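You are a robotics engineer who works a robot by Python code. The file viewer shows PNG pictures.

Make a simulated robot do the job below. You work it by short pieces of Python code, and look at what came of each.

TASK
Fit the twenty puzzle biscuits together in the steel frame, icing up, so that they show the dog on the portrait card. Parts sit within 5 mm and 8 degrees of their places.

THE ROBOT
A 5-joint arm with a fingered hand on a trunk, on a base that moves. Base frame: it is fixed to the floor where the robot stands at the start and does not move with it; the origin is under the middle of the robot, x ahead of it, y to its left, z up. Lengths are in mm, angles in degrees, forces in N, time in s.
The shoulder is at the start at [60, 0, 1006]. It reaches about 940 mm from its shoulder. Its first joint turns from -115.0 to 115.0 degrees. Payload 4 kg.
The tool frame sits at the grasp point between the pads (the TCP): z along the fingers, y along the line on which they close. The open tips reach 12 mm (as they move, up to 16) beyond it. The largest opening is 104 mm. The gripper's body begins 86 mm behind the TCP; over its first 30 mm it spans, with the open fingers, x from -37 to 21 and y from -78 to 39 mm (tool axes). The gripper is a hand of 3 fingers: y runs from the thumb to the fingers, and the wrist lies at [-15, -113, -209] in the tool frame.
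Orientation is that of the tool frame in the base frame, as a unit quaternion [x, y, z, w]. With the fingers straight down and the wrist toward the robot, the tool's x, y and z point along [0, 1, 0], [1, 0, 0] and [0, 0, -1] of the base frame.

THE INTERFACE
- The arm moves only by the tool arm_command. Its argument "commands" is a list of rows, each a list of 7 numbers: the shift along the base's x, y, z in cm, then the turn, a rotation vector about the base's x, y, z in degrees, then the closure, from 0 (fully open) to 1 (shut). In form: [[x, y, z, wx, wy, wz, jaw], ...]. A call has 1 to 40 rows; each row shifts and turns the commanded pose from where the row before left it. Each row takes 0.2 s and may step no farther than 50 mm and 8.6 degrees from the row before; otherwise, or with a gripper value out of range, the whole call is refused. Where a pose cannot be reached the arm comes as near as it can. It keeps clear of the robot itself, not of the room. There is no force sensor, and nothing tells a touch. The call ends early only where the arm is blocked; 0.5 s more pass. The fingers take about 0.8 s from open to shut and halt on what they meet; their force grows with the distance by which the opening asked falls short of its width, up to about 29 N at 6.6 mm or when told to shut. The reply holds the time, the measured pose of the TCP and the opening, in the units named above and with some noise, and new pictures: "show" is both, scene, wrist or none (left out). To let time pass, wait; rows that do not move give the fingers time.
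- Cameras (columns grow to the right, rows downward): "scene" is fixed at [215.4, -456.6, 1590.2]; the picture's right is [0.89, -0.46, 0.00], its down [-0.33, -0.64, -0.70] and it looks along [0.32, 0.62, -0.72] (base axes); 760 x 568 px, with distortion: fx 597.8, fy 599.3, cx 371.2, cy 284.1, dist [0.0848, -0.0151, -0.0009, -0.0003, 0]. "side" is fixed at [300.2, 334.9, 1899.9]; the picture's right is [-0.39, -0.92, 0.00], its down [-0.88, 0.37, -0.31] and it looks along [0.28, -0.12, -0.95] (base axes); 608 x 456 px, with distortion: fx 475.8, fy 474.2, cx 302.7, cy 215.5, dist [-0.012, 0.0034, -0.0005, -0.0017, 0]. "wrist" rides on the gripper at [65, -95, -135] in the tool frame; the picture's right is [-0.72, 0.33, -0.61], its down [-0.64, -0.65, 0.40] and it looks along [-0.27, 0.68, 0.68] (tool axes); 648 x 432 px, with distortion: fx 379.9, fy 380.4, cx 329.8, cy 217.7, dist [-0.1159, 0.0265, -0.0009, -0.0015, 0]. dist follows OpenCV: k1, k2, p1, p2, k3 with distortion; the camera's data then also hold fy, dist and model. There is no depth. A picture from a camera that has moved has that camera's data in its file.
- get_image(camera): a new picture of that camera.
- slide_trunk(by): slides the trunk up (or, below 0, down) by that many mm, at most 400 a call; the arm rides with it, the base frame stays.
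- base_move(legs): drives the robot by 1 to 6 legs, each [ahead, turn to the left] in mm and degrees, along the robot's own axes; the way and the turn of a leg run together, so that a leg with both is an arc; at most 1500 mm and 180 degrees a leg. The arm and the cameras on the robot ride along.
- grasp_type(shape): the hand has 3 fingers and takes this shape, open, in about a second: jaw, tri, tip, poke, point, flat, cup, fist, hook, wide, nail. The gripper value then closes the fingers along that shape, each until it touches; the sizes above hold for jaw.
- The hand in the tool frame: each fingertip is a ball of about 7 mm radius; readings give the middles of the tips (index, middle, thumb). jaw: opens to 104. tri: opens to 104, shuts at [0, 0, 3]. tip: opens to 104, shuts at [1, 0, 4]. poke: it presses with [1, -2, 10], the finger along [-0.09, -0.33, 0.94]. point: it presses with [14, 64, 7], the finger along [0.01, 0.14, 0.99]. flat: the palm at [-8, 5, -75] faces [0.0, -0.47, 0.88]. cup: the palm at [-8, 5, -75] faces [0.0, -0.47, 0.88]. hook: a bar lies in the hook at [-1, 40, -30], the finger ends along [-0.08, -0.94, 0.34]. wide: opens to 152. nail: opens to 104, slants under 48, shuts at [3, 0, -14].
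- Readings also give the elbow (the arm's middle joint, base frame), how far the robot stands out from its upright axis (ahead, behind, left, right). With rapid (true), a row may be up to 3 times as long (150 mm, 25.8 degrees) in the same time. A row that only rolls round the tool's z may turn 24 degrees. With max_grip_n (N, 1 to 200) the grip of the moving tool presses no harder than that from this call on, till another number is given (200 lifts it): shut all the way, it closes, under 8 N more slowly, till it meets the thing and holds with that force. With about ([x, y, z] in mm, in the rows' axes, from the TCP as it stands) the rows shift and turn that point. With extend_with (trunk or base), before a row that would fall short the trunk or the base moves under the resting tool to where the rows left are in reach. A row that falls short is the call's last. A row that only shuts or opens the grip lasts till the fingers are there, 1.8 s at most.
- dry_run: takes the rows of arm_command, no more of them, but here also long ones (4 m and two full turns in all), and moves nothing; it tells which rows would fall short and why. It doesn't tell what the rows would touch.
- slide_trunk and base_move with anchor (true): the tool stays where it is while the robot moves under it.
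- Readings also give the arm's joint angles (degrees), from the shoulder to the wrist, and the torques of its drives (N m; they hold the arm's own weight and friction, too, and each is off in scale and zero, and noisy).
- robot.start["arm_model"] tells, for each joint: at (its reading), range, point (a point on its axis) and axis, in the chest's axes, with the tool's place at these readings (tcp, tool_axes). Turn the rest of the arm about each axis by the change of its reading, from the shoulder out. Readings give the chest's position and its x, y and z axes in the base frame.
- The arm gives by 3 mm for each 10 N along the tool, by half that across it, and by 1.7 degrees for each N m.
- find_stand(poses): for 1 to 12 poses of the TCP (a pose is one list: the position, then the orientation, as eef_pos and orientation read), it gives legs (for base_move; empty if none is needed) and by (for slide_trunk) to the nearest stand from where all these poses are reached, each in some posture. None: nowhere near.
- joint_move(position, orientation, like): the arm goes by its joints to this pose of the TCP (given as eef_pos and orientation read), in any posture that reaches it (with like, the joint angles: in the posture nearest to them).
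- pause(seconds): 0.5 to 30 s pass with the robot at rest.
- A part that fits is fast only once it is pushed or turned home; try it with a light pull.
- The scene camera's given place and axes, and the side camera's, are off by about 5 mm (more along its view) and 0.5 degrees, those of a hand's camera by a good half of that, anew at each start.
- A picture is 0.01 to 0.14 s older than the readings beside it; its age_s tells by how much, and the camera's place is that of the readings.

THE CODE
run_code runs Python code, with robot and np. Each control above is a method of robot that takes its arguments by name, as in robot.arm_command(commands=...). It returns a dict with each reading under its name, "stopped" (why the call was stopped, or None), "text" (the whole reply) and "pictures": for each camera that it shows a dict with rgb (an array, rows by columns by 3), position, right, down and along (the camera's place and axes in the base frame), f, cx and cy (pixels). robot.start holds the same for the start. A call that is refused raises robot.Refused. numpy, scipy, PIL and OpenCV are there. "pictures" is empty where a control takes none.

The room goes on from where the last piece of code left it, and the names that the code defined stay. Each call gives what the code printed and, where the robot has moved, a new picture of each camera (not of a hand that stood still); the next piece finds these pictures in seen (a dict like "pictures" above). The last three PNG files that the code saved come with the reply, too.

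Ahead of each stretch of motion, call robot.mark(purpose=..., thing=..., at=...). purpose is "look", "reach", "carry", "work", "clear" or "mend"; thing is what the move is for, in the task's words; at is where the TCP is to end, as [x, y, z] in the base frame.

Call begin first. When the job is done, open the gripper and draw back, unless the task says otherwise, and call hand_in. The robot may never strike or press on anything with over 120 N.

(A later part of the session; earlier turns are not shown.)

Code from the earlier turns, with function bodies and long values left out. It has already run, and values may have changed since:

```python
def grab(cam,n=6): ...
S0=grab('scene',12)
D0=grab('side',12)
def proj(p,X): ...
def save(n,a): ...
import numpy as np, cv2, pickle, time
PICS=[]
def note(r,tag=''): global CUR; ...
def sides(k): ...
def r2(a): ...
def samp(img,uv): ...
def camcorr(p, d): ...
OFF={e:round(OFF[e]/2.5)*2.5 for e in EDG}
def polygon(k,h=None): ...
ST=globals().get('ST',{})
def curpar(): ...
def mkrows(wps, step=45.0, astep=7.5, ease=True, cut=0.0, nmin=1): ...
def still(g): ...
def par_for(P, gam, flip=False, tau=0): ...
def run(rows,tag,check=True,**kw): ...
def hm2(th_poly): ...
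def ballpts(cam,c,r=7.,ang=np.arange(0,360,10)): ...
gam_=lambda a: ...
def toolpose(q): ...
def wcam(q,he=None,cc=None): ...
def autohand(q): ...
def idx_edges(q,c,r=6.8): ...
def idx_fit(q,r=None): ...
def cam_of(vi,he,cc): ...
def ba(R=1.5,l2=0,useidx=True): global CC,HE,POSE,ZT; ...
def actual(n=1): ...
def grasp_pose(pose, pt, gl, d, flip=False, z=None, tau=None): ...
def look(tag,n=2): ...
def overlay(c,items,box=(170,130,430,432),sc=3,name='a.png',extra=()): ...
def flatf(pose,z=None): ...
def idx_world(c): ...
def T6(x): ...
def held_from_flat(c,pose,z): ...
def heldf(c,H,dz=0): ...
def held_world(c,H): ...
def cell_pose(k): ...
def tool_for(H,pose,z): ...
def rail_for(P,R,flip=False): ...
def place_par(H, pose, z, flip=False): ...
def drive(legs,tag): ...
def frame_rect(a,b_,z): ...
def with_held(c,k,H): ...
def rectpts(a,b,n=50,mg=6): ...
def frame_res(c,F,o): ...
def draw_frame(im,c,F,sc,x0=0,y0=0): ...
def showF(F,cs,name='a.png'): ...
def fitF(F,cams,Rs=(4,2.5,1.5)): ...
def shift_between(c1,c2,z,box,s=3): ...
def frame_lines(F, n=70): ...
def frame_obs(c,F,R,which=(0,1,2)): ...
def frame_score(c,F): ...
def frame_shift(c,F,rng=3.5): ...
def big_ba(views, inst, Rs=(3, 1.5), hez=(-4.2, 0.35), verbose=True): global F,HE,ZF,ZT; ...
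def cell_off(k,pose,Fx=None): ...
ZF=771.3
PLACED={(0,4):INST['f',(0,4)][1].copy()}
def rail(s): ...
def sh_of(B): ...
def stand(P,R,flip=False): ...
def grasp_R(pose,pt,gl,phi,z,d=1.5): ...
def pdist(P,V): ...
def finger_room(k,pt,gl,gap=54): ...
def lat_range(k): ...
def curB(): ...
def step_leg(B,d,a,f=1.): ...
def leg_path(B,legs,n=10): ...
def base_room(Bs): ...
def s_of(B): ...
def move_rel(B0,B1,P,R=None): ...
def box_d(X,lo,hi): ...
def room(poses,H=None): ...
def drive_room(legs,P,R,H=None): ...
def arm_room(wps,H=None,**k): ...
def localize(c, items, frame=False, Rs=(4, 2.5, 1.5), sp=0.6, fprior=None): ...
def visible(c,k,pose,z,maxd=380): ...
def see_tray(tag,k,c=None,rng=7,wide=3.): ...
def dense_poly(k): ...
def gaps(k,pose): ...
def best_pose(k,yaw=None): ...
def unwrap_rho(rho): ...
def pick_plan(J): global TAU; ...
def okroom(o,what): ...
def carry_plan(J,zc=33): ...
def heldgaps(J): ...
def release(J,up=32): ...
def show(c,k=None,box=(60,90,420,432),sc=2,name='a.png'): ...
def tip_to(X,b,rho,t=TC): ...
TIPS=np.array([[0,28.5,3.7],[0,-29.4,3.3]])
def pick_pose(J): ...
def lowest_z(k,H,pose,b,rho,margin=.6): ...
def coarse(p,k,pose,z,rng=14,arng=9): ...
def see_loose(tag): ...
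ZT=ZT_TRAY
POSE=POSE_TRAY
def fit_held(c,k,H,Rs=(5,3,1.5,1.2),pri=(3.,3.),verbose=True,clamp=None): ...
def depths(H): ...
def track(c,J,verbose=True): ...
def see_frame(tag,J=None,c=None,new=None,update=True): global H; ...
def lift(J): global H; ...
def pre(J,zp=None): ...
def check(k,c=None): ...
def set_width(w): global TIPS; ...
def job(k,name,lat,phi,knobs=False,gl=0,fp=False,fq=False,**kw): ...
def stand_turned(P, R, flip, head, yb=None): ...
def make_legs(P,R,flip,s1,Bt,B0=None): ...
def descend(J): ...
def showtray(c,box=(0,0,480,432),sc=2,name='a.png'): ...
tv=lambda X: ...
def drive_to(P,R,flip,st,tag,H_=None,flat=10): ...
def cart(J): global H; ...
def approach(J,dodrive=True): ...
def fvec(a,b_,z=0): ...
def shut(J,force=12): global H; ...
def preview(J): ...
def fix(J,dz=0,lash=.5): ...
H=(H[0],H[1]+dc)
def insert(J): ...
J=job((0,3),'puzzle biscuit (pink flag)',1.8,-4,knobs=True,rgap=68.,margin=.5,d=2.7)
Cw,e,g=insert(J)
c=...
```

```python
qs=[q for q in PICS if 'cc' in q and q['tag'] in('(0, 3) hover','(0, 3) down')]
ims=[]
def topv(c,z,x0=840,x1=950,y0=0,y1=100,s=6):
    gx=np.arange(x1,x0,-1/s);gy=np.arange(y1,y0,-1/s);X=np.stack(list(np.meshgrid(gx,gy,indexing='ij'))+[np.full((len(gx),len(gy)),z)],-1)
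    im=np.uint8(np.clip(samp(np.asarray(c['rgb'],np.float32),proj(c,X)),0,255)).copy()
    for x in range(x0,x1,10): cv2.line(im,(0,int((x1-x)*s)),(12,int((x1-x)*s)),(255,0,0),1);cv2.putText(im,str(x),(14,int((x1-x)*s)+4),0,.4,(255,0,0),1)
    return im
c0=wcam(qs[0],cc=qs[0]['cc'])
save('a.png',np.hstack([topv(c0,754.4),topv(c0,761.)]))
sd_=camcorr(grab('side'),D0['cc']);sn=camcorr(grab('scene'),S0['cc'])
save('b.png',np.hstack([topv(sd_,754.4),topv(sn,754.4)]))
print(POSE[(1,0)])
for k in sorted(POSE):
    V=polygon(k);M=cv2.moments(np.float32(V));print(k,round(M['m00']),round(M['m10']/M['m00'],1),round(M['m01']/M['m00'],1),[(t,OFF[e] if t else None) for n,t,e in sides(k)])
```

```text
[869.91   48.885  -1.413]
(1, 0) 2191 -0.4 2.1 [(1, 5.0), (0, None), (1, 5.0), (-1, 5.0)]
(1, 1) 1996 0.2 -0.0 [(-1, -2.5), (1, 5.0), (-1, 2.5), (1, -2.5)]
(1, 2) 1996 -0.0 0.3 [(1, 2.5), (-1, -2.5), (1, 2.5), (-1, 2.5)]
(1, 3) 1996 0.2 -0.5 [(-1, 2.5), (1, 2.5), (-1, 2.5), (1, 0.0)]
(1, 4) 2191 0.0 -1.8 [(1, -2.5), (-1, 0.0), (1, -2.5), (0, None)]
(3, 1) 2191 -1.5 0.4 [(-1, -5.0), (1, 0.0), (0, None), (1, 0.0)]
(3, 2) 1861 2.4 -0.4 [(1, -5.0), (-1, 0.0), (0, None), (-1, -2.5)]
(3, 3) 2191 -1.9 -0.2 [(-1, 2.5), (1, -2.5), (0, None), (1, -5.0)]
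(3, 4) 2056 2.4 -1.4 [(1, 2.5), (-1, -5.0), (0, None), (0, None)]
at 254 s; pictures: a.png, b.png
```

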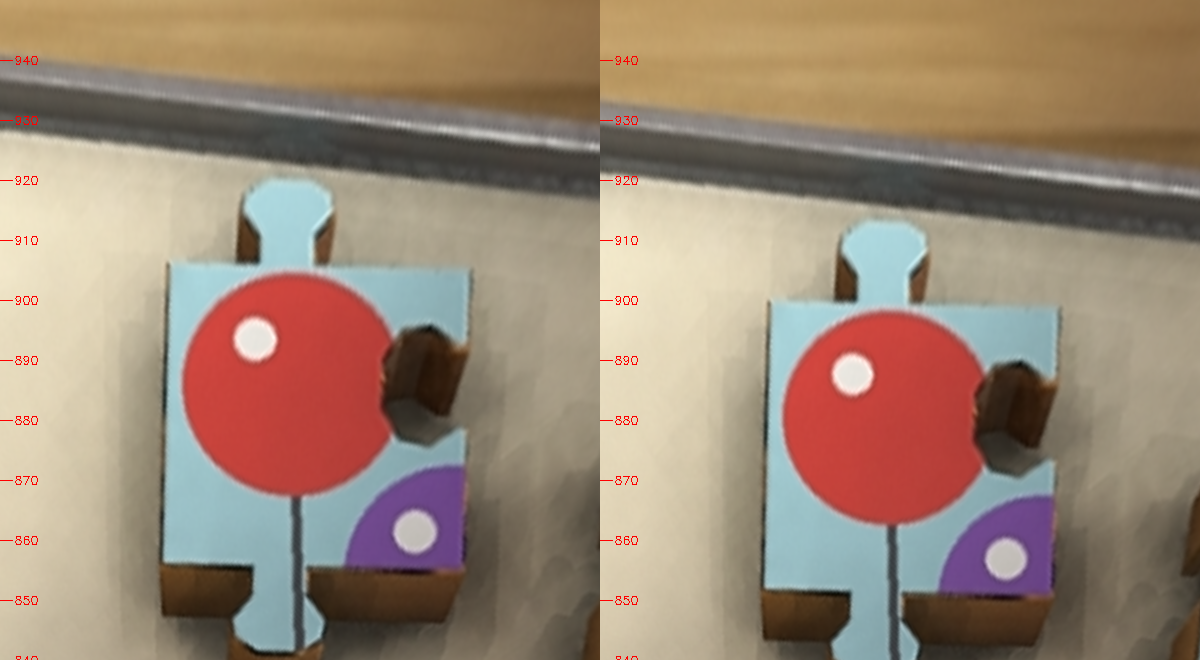

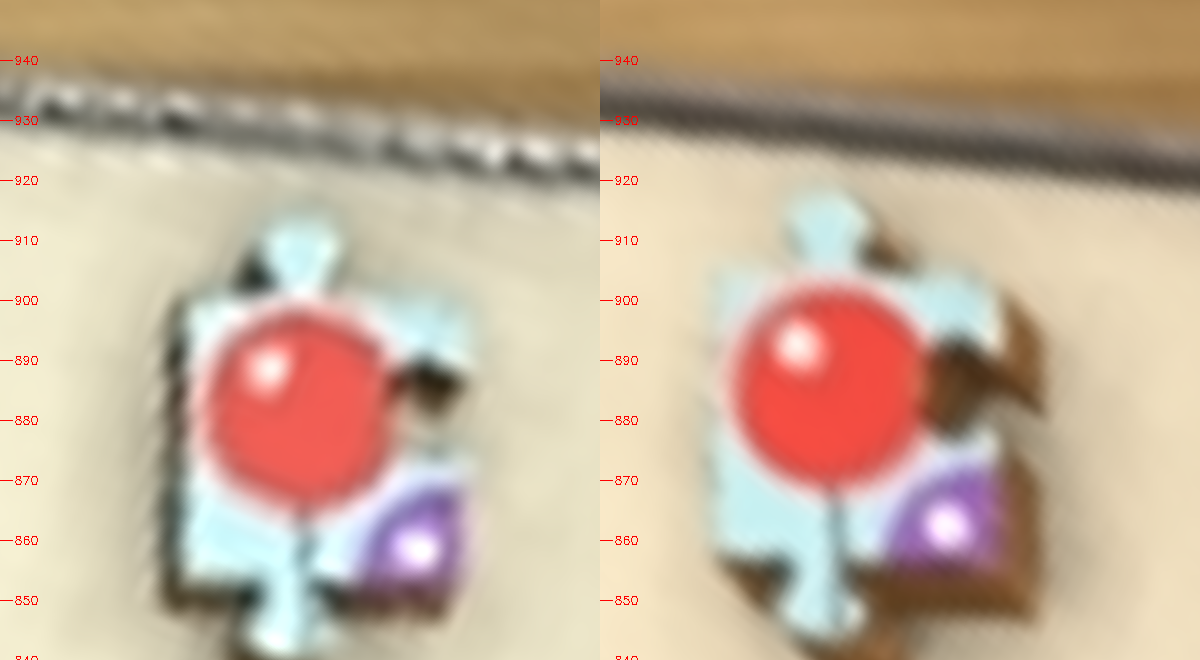

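```python
J=job((1,1),'puzzle biscuit (upper left ear)',0,-6,gl=14.9,d=1.9,margin=.5,w=48.,gap=57.,wmax=50,rgap=72.);set_width(48.)
preview(J)
c=approach(J); im1=showtray(c,name='a.png'); c=descend(J)
overlay(c,[(J['k'],flatf(POSE[J['k']]))],box=(160,180,440,432),sc=3,name='b.png')
```

```text
(1, 1) room [69.7 45.7] [4.3 4.3] pick [160. 149. -90.] [-96.  34.   0. 115.   0.  -8. -10.] place [160. 499. -90.] [-94.  28.   0. 125.   0. -11. -10.] legs [[383.0, 0.0]] {'card': 75, 'left': 303, 'flat': 29, 'wall': 268, 'base': 54}
  room ('drive', 15) {'card': 75, 'left': 303, 'flat': 29, 'wall': 268, 'base': 54}
(1, 1) stand [[383.2, 0.5]] t 256.5 chest [157.9, 149.8, 1004.8] -89.81 P [700.4   7.3 811.5]
  phi -6.1 th 6.0 q [-96.  35.   0. 115.   0.  -8. -10.]
  room ('arm', 3) {'card': 231, 'left': 551, 'flat': 7, 'wall': 264}
(1, 1) hover: n=5 t=257.9 P=[707.2, 157.7, 788.5] err=[ 1.   1.7 -1.3] [ 0.22  0.18 -0.07] gap=55.6 tips=[0.2, 35.1, 4.3],[0.2, -36.4, 3.1] cz=1004.8
  (1, 1) hover: cc=[-0.   0.   0.1] sd=[0.59 0.59 0.39] med=0.12 n=69/1 moved=[ 0.16 -0.17 -0.07] TCP=[707.2 157.2 789.1]
(1, 1) down: n=4 t=258.9 P=[706.6, 156.2, 768.8] err=[ 0.2  0.4 -0. ] [ 0.21  0.18 -0.1 ] gap=55.7 tips=[0.2, 35.1, 4.3],[0.2, -36.4, 3.1] cz=1004.8
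  (1, 1) down: cc=[0.1 0.  0.5] sd=[0.41 0.4  0.28] med=0.16 n=57/2 moved=[0.08 0.12 0.16] TCP=[706.2 156.2 769.5]
  left [ 0.3  -0.26 -0.65] dtq [ 0.17  0.44 -0.08  0.32  0.01  0.03  0.02]
at 259 s; pictures: scene, wrist, side, a.png, b.png
```

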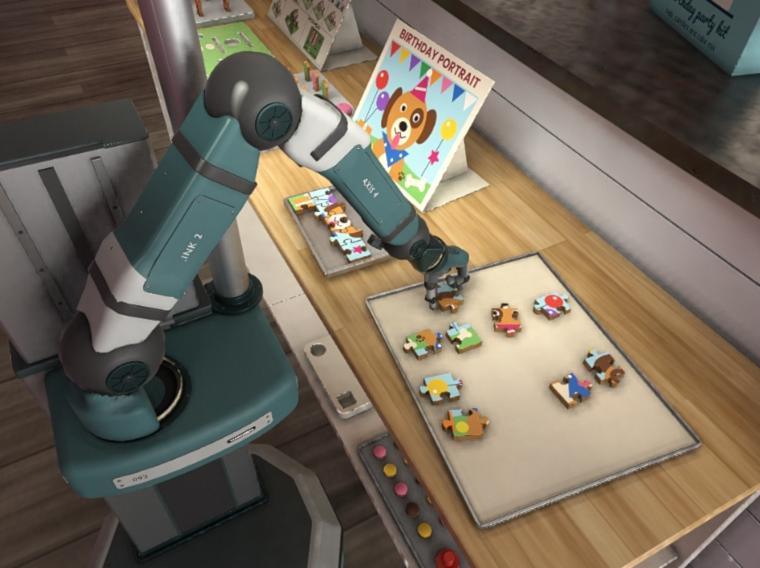

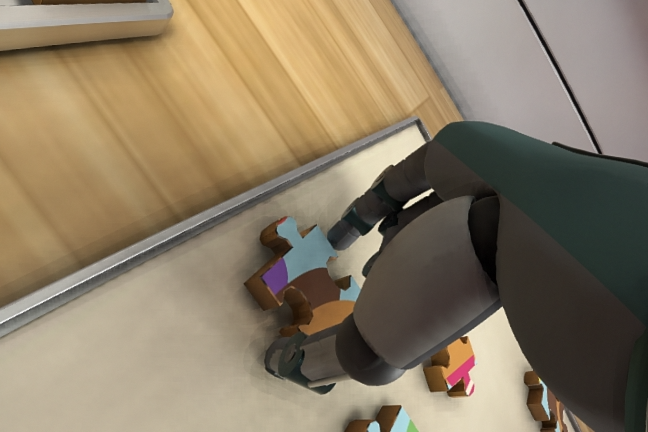

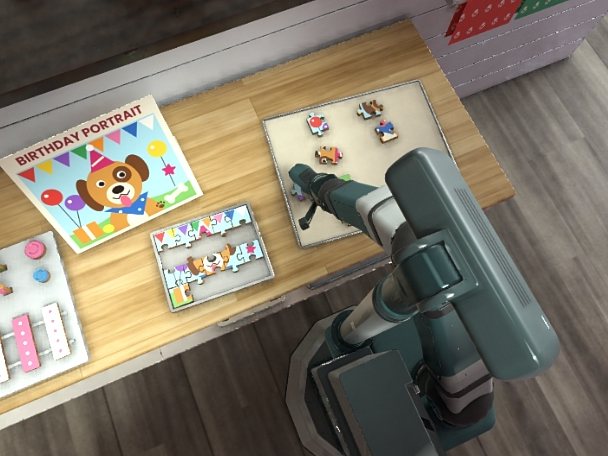

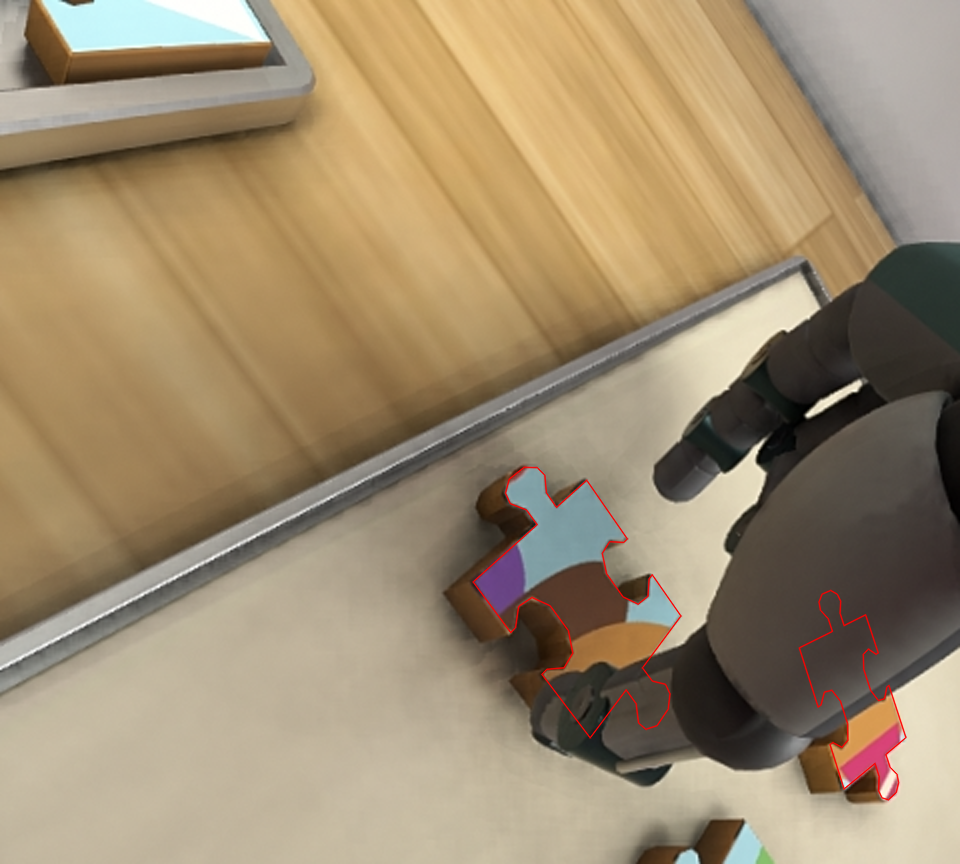

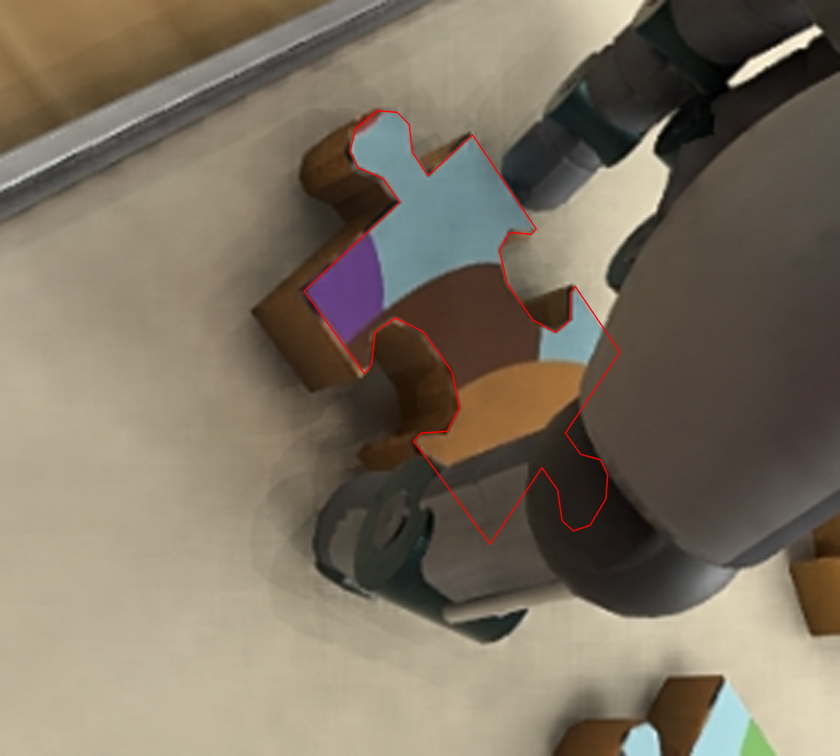

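```python
src='''
def shut(J,force=12,trim=False):
    global H
    k=J['k'];rows=[still(1),still(1)]
    if trim:
        left=pick_pose(J)[0]-ST['P'];_,b,rho=curpar();rows=mkrows([(ST['P']+left*[0,0,1],b,rho,ST['g'])],ease=False)[0]+rows
    run(rows,f'{k} shut',max_grip_n=force);c=see_tray(f'{k} shut',k,rng=4,wide=2.)
    H,med=fit_held(c,k,held_from_flat(c,POSE[k],ZT),Rs=(2,1.3),pri=(.5,.7),clamp=.15);J['H0']=H;print('  pinch middle in tool',(H[1]+H[0]@np.r_[J['pt'],0]).round(1));return c
'''
open('lib27.py','w').write(src);exec(src)
J['d']=2.8; c=shut(J,trim=True); overlay(c,[(J['k'],heldf(c,H))],box=(160,180,440,432),sc=3,name='b.png')
print([ (H[0].T@(np.array(t)-H[1])).round(1) for t in TIPS])
```

```text
(1, 1) shut: n=3 t=260.6 P=[705.4, 156.0, 768.6] err=[-0.8 -0.2  0.7] [ 0.21  0.18 -0.14] gap=41.8 tips=[1.0, 28.0, 3.9],[-0.2, -29.9, 3.5] cz=1004.8
  (1, 1) shut: cc=[0.2 0.5 0. ] sd=[0.42 0.41 0.29] med=0.18 n=53/2 moved=[-0.26  0.34  2.9 ] TCP=[706.  156.3 768.2]
  held shift [-0.    0.05 -0.05  0.04  0.11  0.07 -0.07] med 0.09 104 depths [2.62, 2.82]
  pinch middle in tool [-0.3  0.3  0.9]
[array([26.9,  5.5, -2.6]), array([-30.9,  -6.4,  -2.8])]
at 261 s; pictures: scene, wrist, side, b.png
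```

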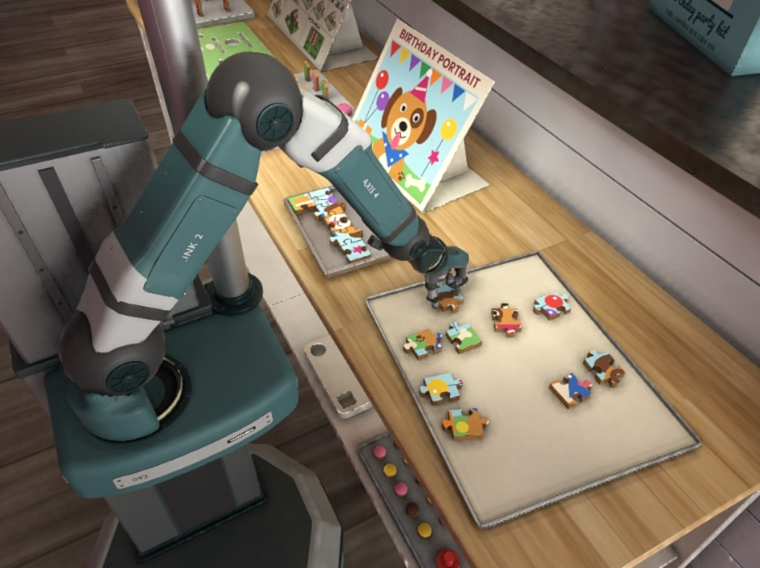

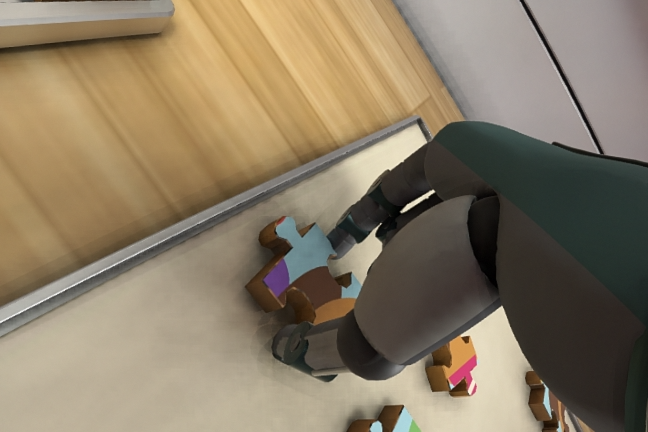

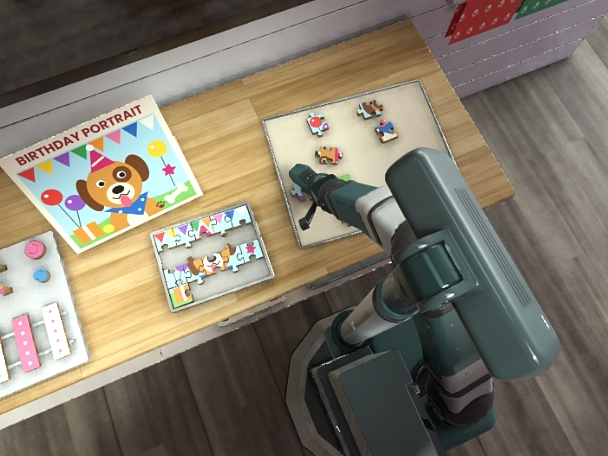

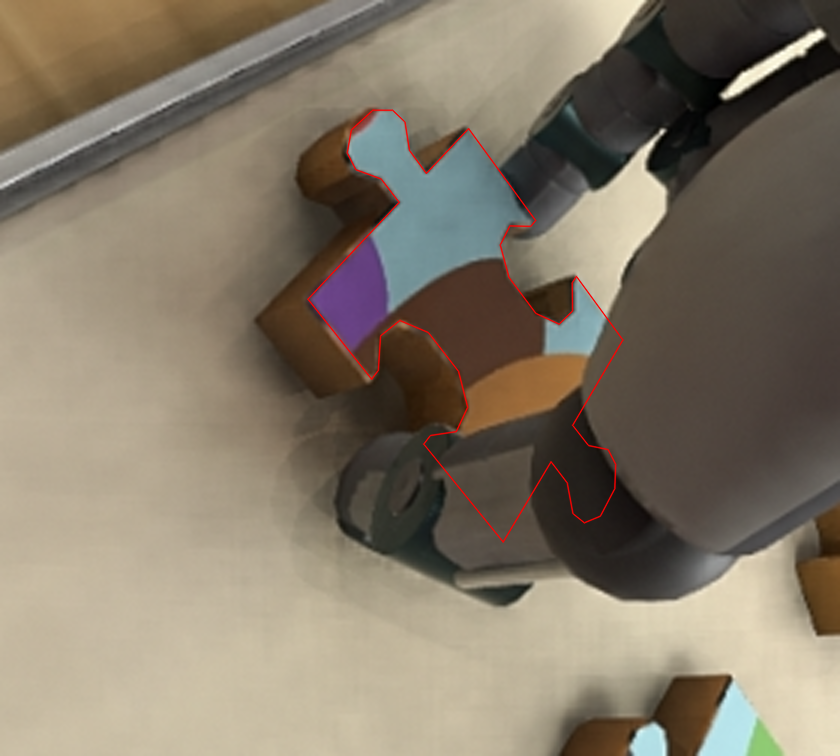

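```python
for i in range(2):
    r=robot.pause(seconds=2.);note(r,'wait');c=look('(1, 1) wait');H_,med=track(c,J);print(CUR['time'],CUR['finger_gap'],CUR['fingertips'])
```

```text
held shift [-0.    0.1  -0.03  0.06  0.06 -0.03 -0.07] med 0.09 101 depths [2.56, 2.81]
262.6 41.8 [[1.0, 28.0, 3.9], [-9.3, -2.6, -58.8], [-0.2, -29.9, 3.5]]
  held shift [-0.01  0.32 -0.46  0.18 -0.22 -2.13 -0.05] med 0.08 101 depths [2.28, 2.22]
264.6 40.9 [[0.6, 28.4, 3.7], [-9.3, -2.6, -58.8], [1.9, -30.3, 3.2]]
at 265 s; pictures: scene, wrist, side
```

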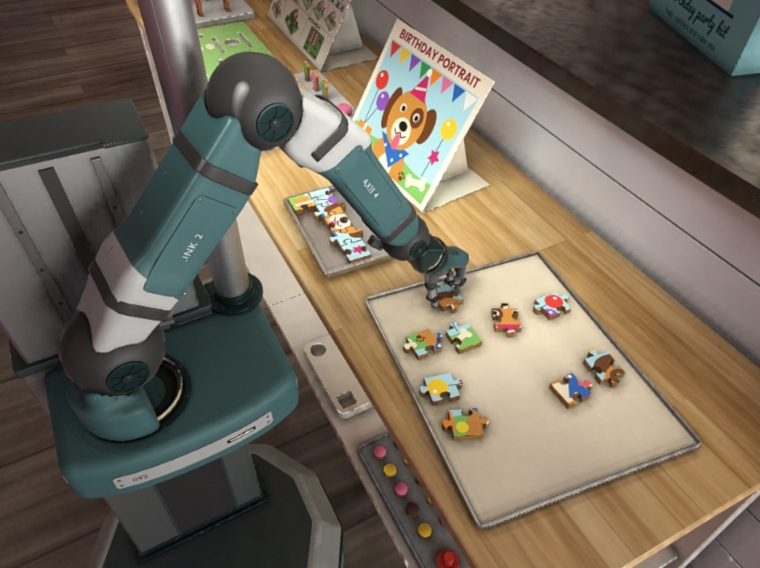

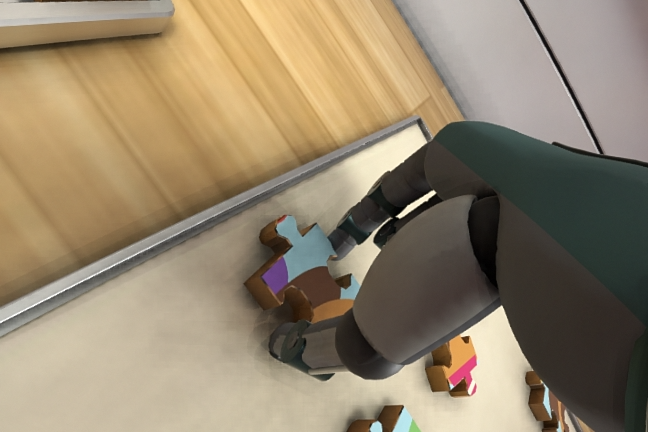

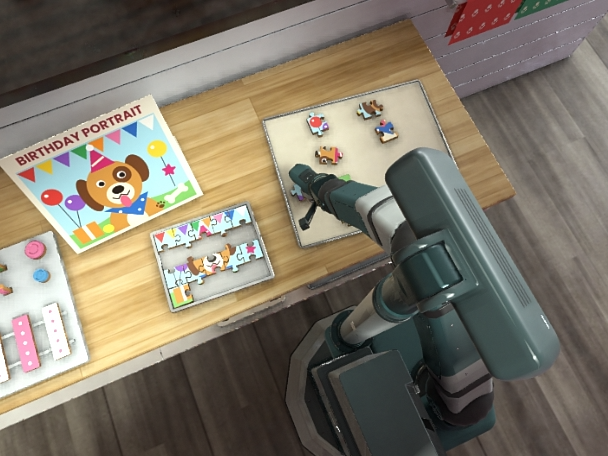

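```python
H=H_;J['H0']=H
c=lift(J); c=cart(J); c=pre(J,zp=16.5); heldgaps(J); show(c,J['k'],box=(100,100,460,432),sc=3)
```

```text
carry f 1 legs [[-359.7, -0.4]] to [158.  509.8 -90.2] {'card': 230, 'left': 551, 'flat': 3, 'wall': 266} {'card': 95, 'left': 230, 'flat': 20, 'wall': 306, 'base': 56}
(1, 1) lift: n=3 t=265.6 P=[664.1, 124.9, 805.1] err=[ 0.3 -0.6 -0.6] [-0.17  0.05  0.09] gap=40.4 tips=[0.6, 28.4, 3.7],[-0.3, -29.3, 2.6] cz=1004.8
  held shift [-0.   -0.45  0.19 -0.03  0.35  1.07 -0.04] med 0.1 102 depths [2.3, 2.61]
  room ('drive', 10) {'card': 94, 'left': 222, 'flat': 20, 'wall': 307, 'base': 56}
(1, 1) over [[-369.6, -0.4]] t 267.9 chest [158.6, 517.2, 1005.7] -90.42 P [663.2 485.2 805.2]
  held shift [ 0.   -0.43  0.22 -0.14  0.26  1.13 -0.07] med 0.12 102 depths [2.36, 2.6]
  aim [-0.12  0.17 -0.04] zp 16.5 yaw/tilt left [0.01 0.02 0.17] q [-92.  27.   0. 125.   0. -10.  -9.]
  room ('arm', -3) {'card': 88, 'left': 223, 'flat': 3, 'wall': 306}
(1, 1) pre: n=3 t=268.8 P=[663.0, 482.7, 789.4] err=[-0.6  0.5  0.4] [ 0.14  0.19 -0.04] gap=40.4 tips=[0.6, 28.4, 3.7],[-0.3, -29.3, 2.6] cz=1005.7
  held shift [ 0.   -0.44  0.23 -0.25  0.29  1.05 -0.05] med 0.1 102 depths [2.35, 2.64]
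  (1, 1) pre: cc=[ 0.5  0.1 -0.2] sd=[0.13 0.05 0.1 ] med=0.12 nf=244 np=6 moved {(0, 0): [0.1, -0.5, 0.1]} held off=[-0.21  1.06 -0.13] z=16.3 tilt=[0.2 0.2]
  gaps {(0, 1): 1.5, (2, 1): 0.9}
at 269 s; pictures: scene, wrist, side, a.png
```

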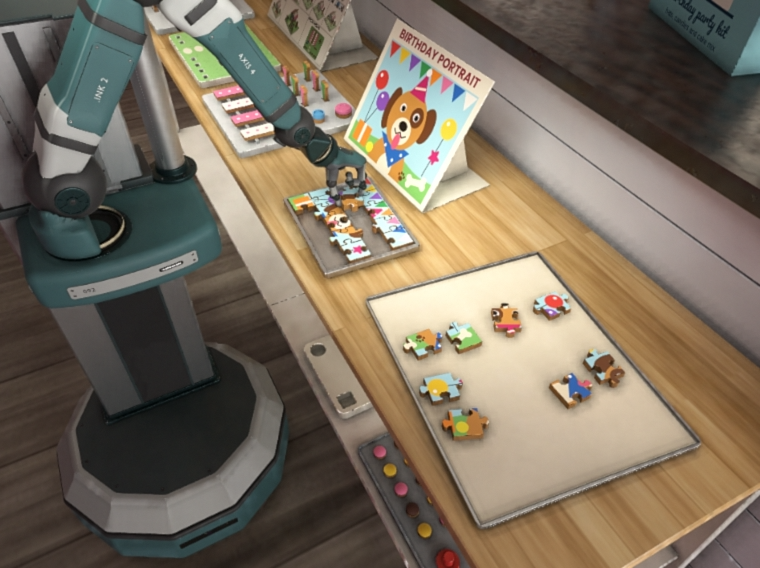

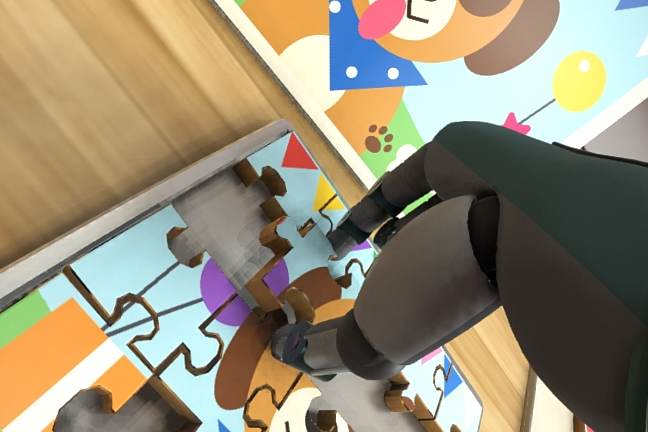

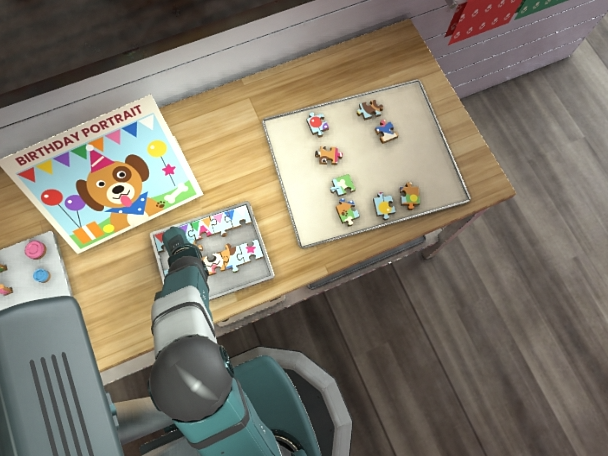

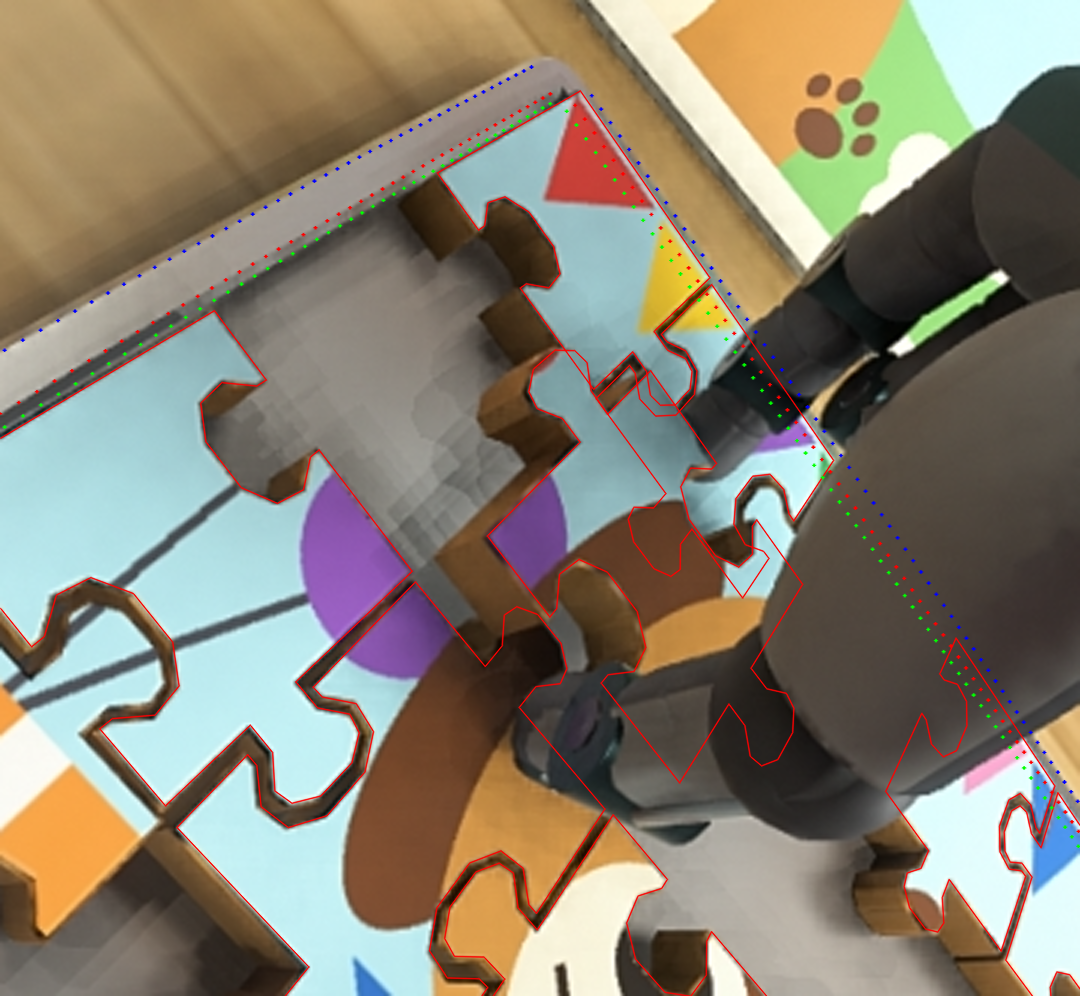

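```python
Cw,e,g=insert(J); show(J['c'],J['k'],box=(160,160,440,432),sc=3)
```

```text
insert by [ 0.03 -0.9  -3.23] to top 13.1
(1, 1) in: n=1 t=269.5 P=[663.5, 482.1, 785.6] err=[-0.1 -0.2  0. ] [ 0.06  0.11 -0.03] gap=40.4 tips=[0.6, 28.4, 3.7],[-0.3, -29.3, 2.6] cz=1005.7
  held shift [-0.   -0.44  0.22 -0.16  0.24  1.06 -0.05] med 0.11 102 depths [2.37, 2.59]
  (1, 1) in: cc=[ 0.2 -0.2 -0.4] sd=[0.12 0.04 0.1 ] med=0.10 nf=231 np=6  held off=[-0.43 -0.34 -0.17] z=13.3 tilt=[0.1 0.2]
  dtq [-0.41  0.44 -0.18 -0.22 -0.02  0.08 -0.04]
  gaps {(0, 1): 0.9, (2, 1): 1.3}
at 269 s; pictures: scene, wrist, side, a.png
```

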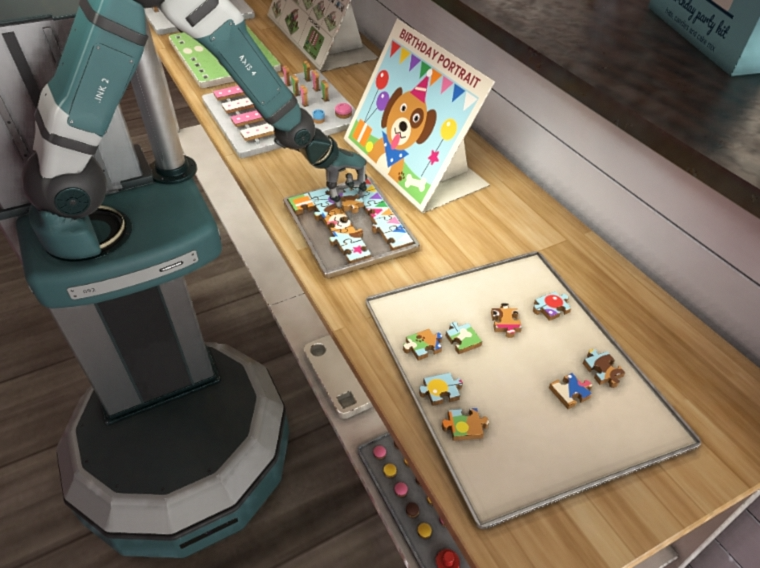

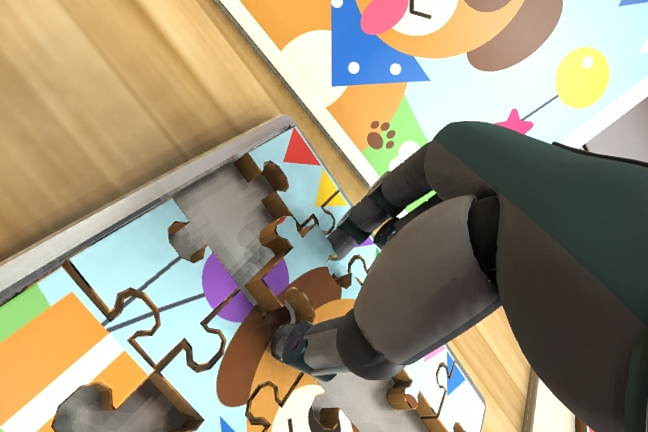

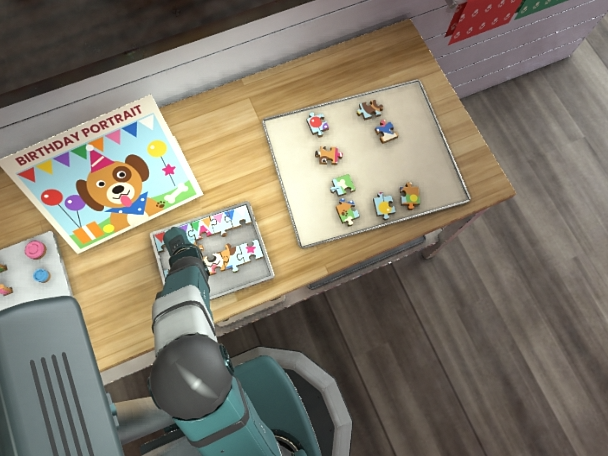

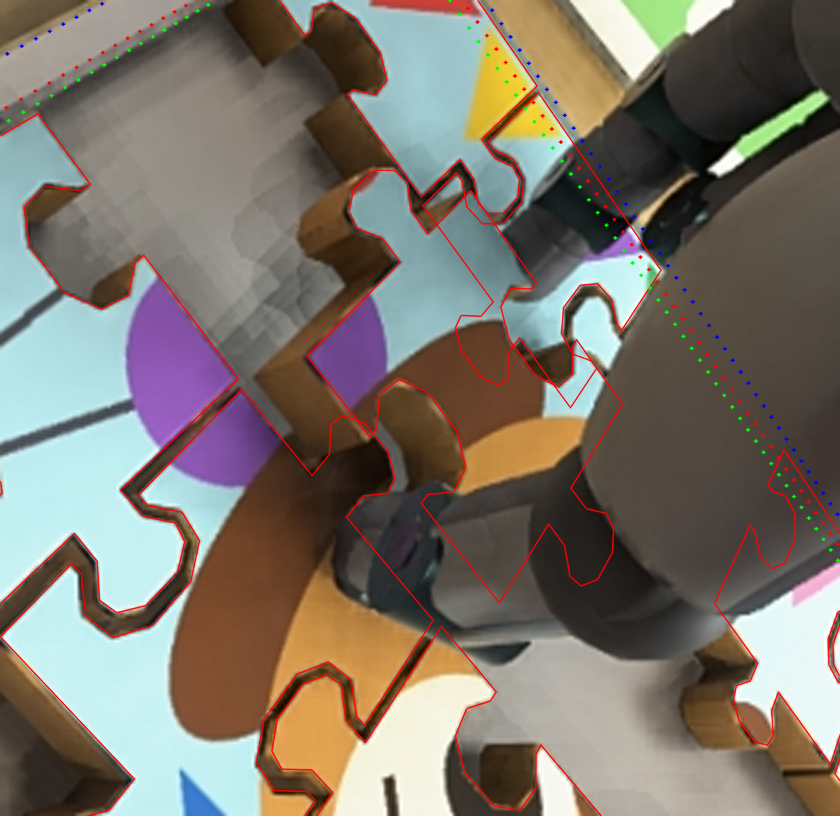

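```python
tq=np.array(CUR['joint torques']); Cw,e,g=fix(J,dz=-2.2); print((np.array(CUR['joint torques'])-tq).round(2)); show(J['c'],J['k'],box=(200,180,400,400),sc=4)
```

```text
(1, 1) fix: n=1 t=270.0 P=[664.2, 482.8, 785.0] err=[0.6 0.6 1.4] [ 0.14  0.19 -0.03] gap=40.3 tips=[0.6, 28.4, 3.7],[-0.3, -29.3, 2.6] cz=1005.8
  held shift [-0.   -0.61  0.12 -0.12  0.14  1.47 -0.06] med 0.1 102 depths [2.32, 2.43]
  (1, 1) fix: cc=[ 0.4 -0.6 -0.4] sd=[0.12 0.04 0.1 ] med=0.10 nf=242 np=6  held off=[0.2  0.09 0.28] z=12.3 tilt=[0.1 0.3]
  gaps {(0, 1): 1.5, (2, 1): 1.2}
[-0.3   1.04 -0.03  0.36 -0.01  0.09  0.04]
at 270 s; pictures: scene, wrist, side, a.png
```

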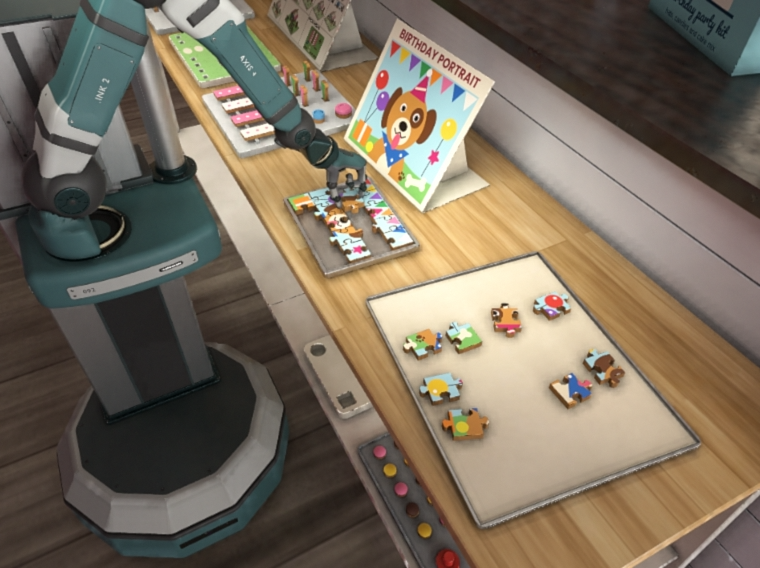

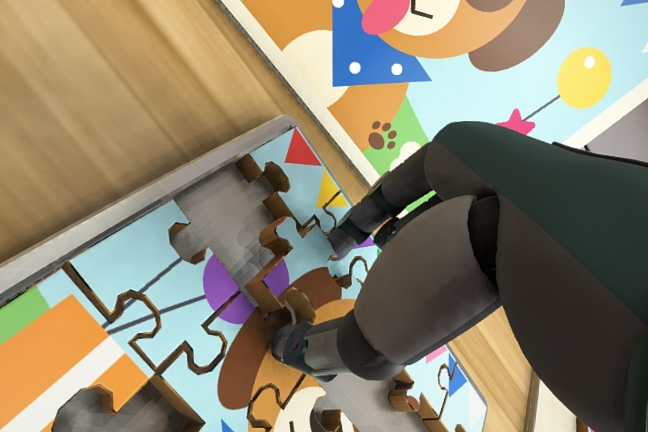

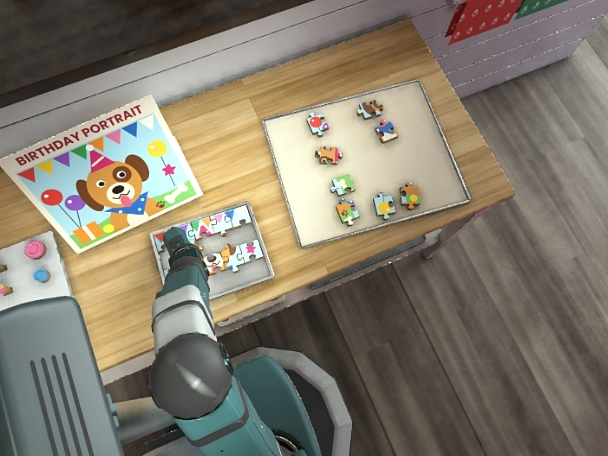

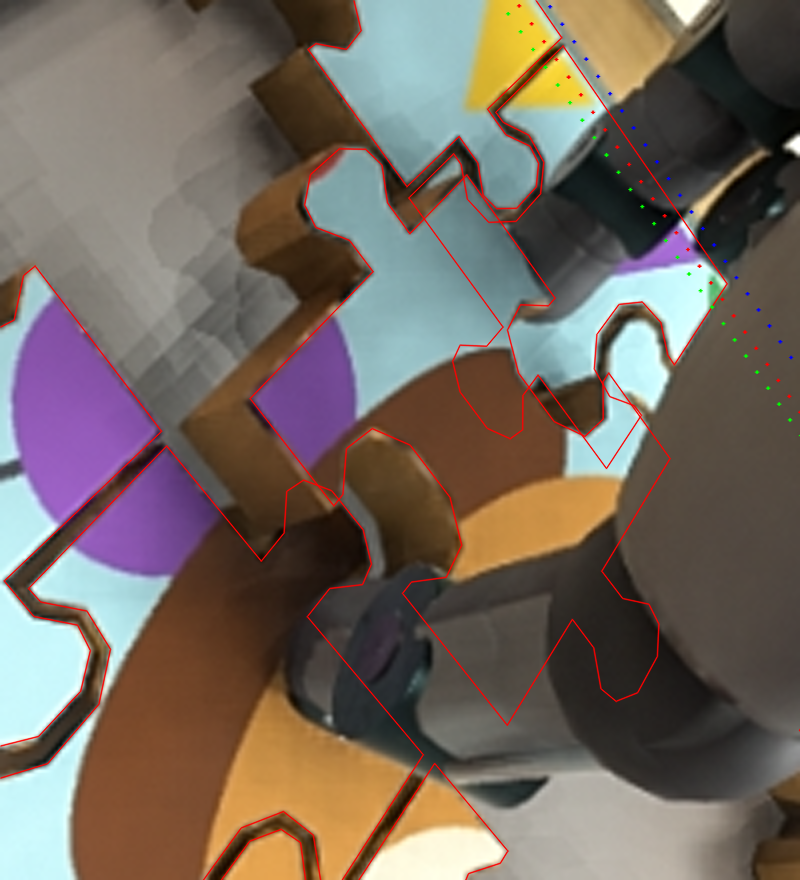

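```python
c=release(J); show(c,None,box=(100,100,500,432),sc=3)
print({k:cell_off(k,PLACED[k]).round(1).tolist() for k in sorted(PLACED)})
```

```text
(1, 1) up: n=4 t=272.0 P=[664.2, 482.4, 815.4] err=[ 0.3  0.1 -1.4] [ 0.07  0.11 -0.04] gap=69.7 tips=[0.4, 42.9, 3.4],[1.1, -43.9, 3.4] cz=1005.7
  (1, 1) seated: cc=[-0.5  0.1 -0.7] sd=[0.12 0.06 0.11] med=0.11 nf=260 np=9 
  SEATED (1, 1) off [-0.24  0.46  1.42] dz 0.6 tilt [0.5 0.1] med 0.1 gaps {(0, 1): 1.4, (2, 1): 1.4}
{(0, 0): [0.8, -0.2, -0.2], (0, 1): [-0.0, 0.4, 0.0], (0, 2): [-0.2, 0.0, -0.0], (0, 3): [-0.4, 0.3, -0.9], (0, 4): [-1.6, 0.4, -0.4], (1, 1): [-0.2, 0.5, 1.4], (2, 0): [-0.4, -0.3, -0.7], (2, 1): [-0.9, -0.5, 1.0], (2, 2): [0.1, -0.1, 0.4], (2, 3): [-0.3, 0.1, 0.1], (2, 4): [-0.3, -0.1, -0.4], (3, 0): [-0.5, -1.3, 1.5]}
at 272 s; pictures: scene, wrist, side, a.png
```

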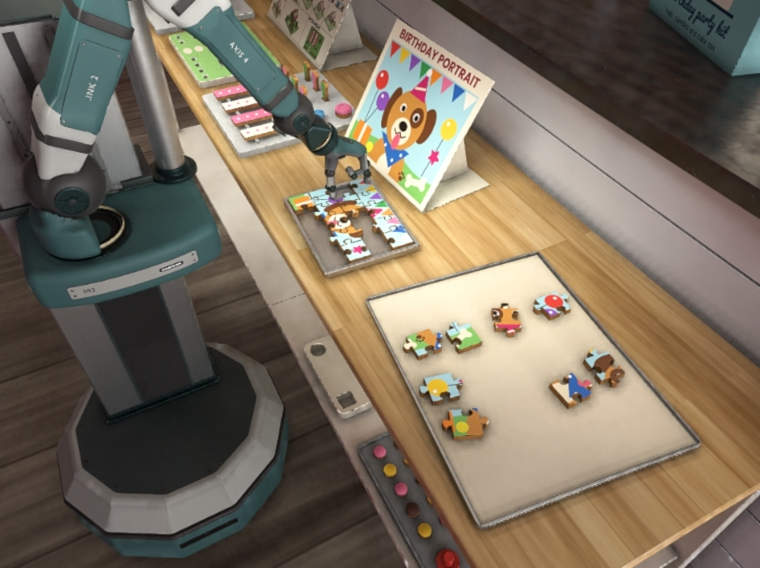

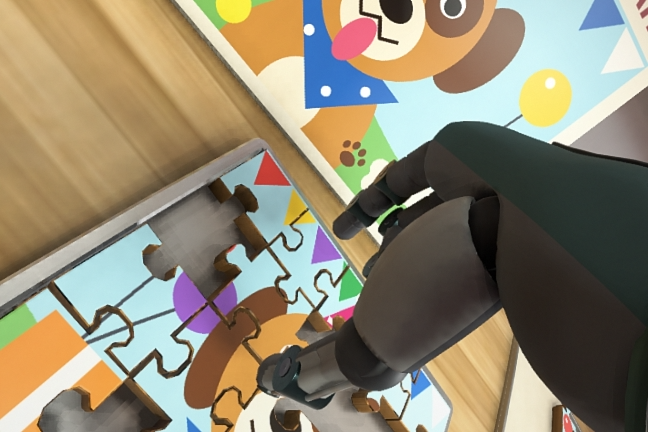

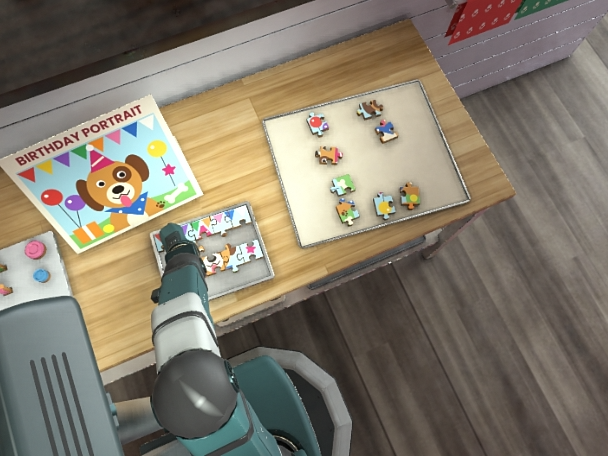

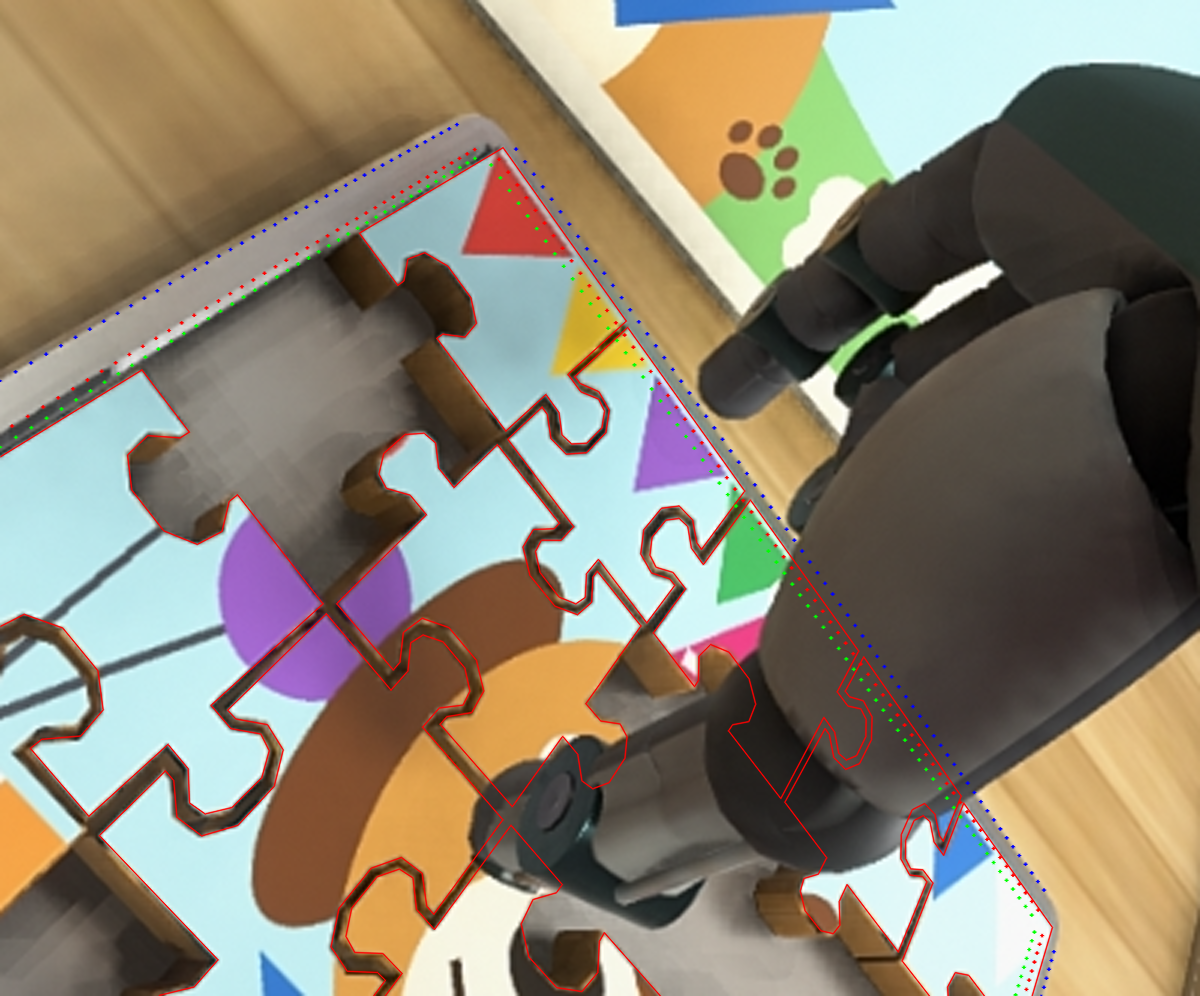

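```python
J=job((1,0),'puzzle biscuit (red balloon)',4.2,0,knobs=True,d=2.7,margin=.1,gap=80.)
J['pt']=(-1.5,4.2); preview(J)
c=approach(J); showtray(c,name='a.png')
iw,it=idx_world(c); print('index',iw.round(1),it.round(1),CUR['fingertips'])
P=pick_pose(J)[0]; L=(iw+P-ST['P'])[:2]-POSE[J['k']][:2]; print('index in piece frame after descent',(L@r2(POSE[J['k']][2])).round(1))
```

```text
(1, 0) room [106.2  15.9] [2.5 5.5] pick [160. 116. -90.] [-89.  54.   0.  76.   0.  12.  -0.] place [160. 608. -90.] [-87.  28.   0. 125.   0. -10.  -0.] legs [[402.0, 1.0]] {'card': 99, 'left': 232, 'flat': 32, 'wall': 306, 'base': 55}
  room ('drive', 15) {'card': 99, 'left': 232, 'flat': 32, 'wall': 306, 'base': 55}
(1, 0) stand [[401.7, 0.7]] t 274.6 chest [157.8, 113.5, 1006.0] -89.69 P [663.5  85.9 815.5]
  phi 0.1 th -1.3 q [-88.  54.   0.  76.   0.  12.   0.]
  room ('arm', 3) {'card': 281, 'left': 619, 'flat': 6, 'wall': 100}
(1, 0) hover: n=7 t=276.3 P=[870.1, 52.8, 789.2] err=[ 1.7 -0.3  0.1] [-0.03  0.01 -0.21] gap=77.0 tips=[0.6, 47.4, 4.2],[-0.1, -48.1, 2.9] cz=1006.0
  (1, 0) hover: cc=[-0. -0. -0.] sd=[0.59 0.59 0.33] med=0.11 n=75/1 moved=[ 0.23 -0.43  0.1 ] TCP=[869.4  51.7 788.9]
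index [916.8  50.6 785.5] [ 0.1 47.3  4.1] [[0.6, 47.4, 4.2], [-9.2, -3.9, -46.4], [-0.1, -48.1, 2.9]]
index in piece frame after descent [45.7  4.1]
at 276 s; pictures: scene, wrist, side, a.png
```

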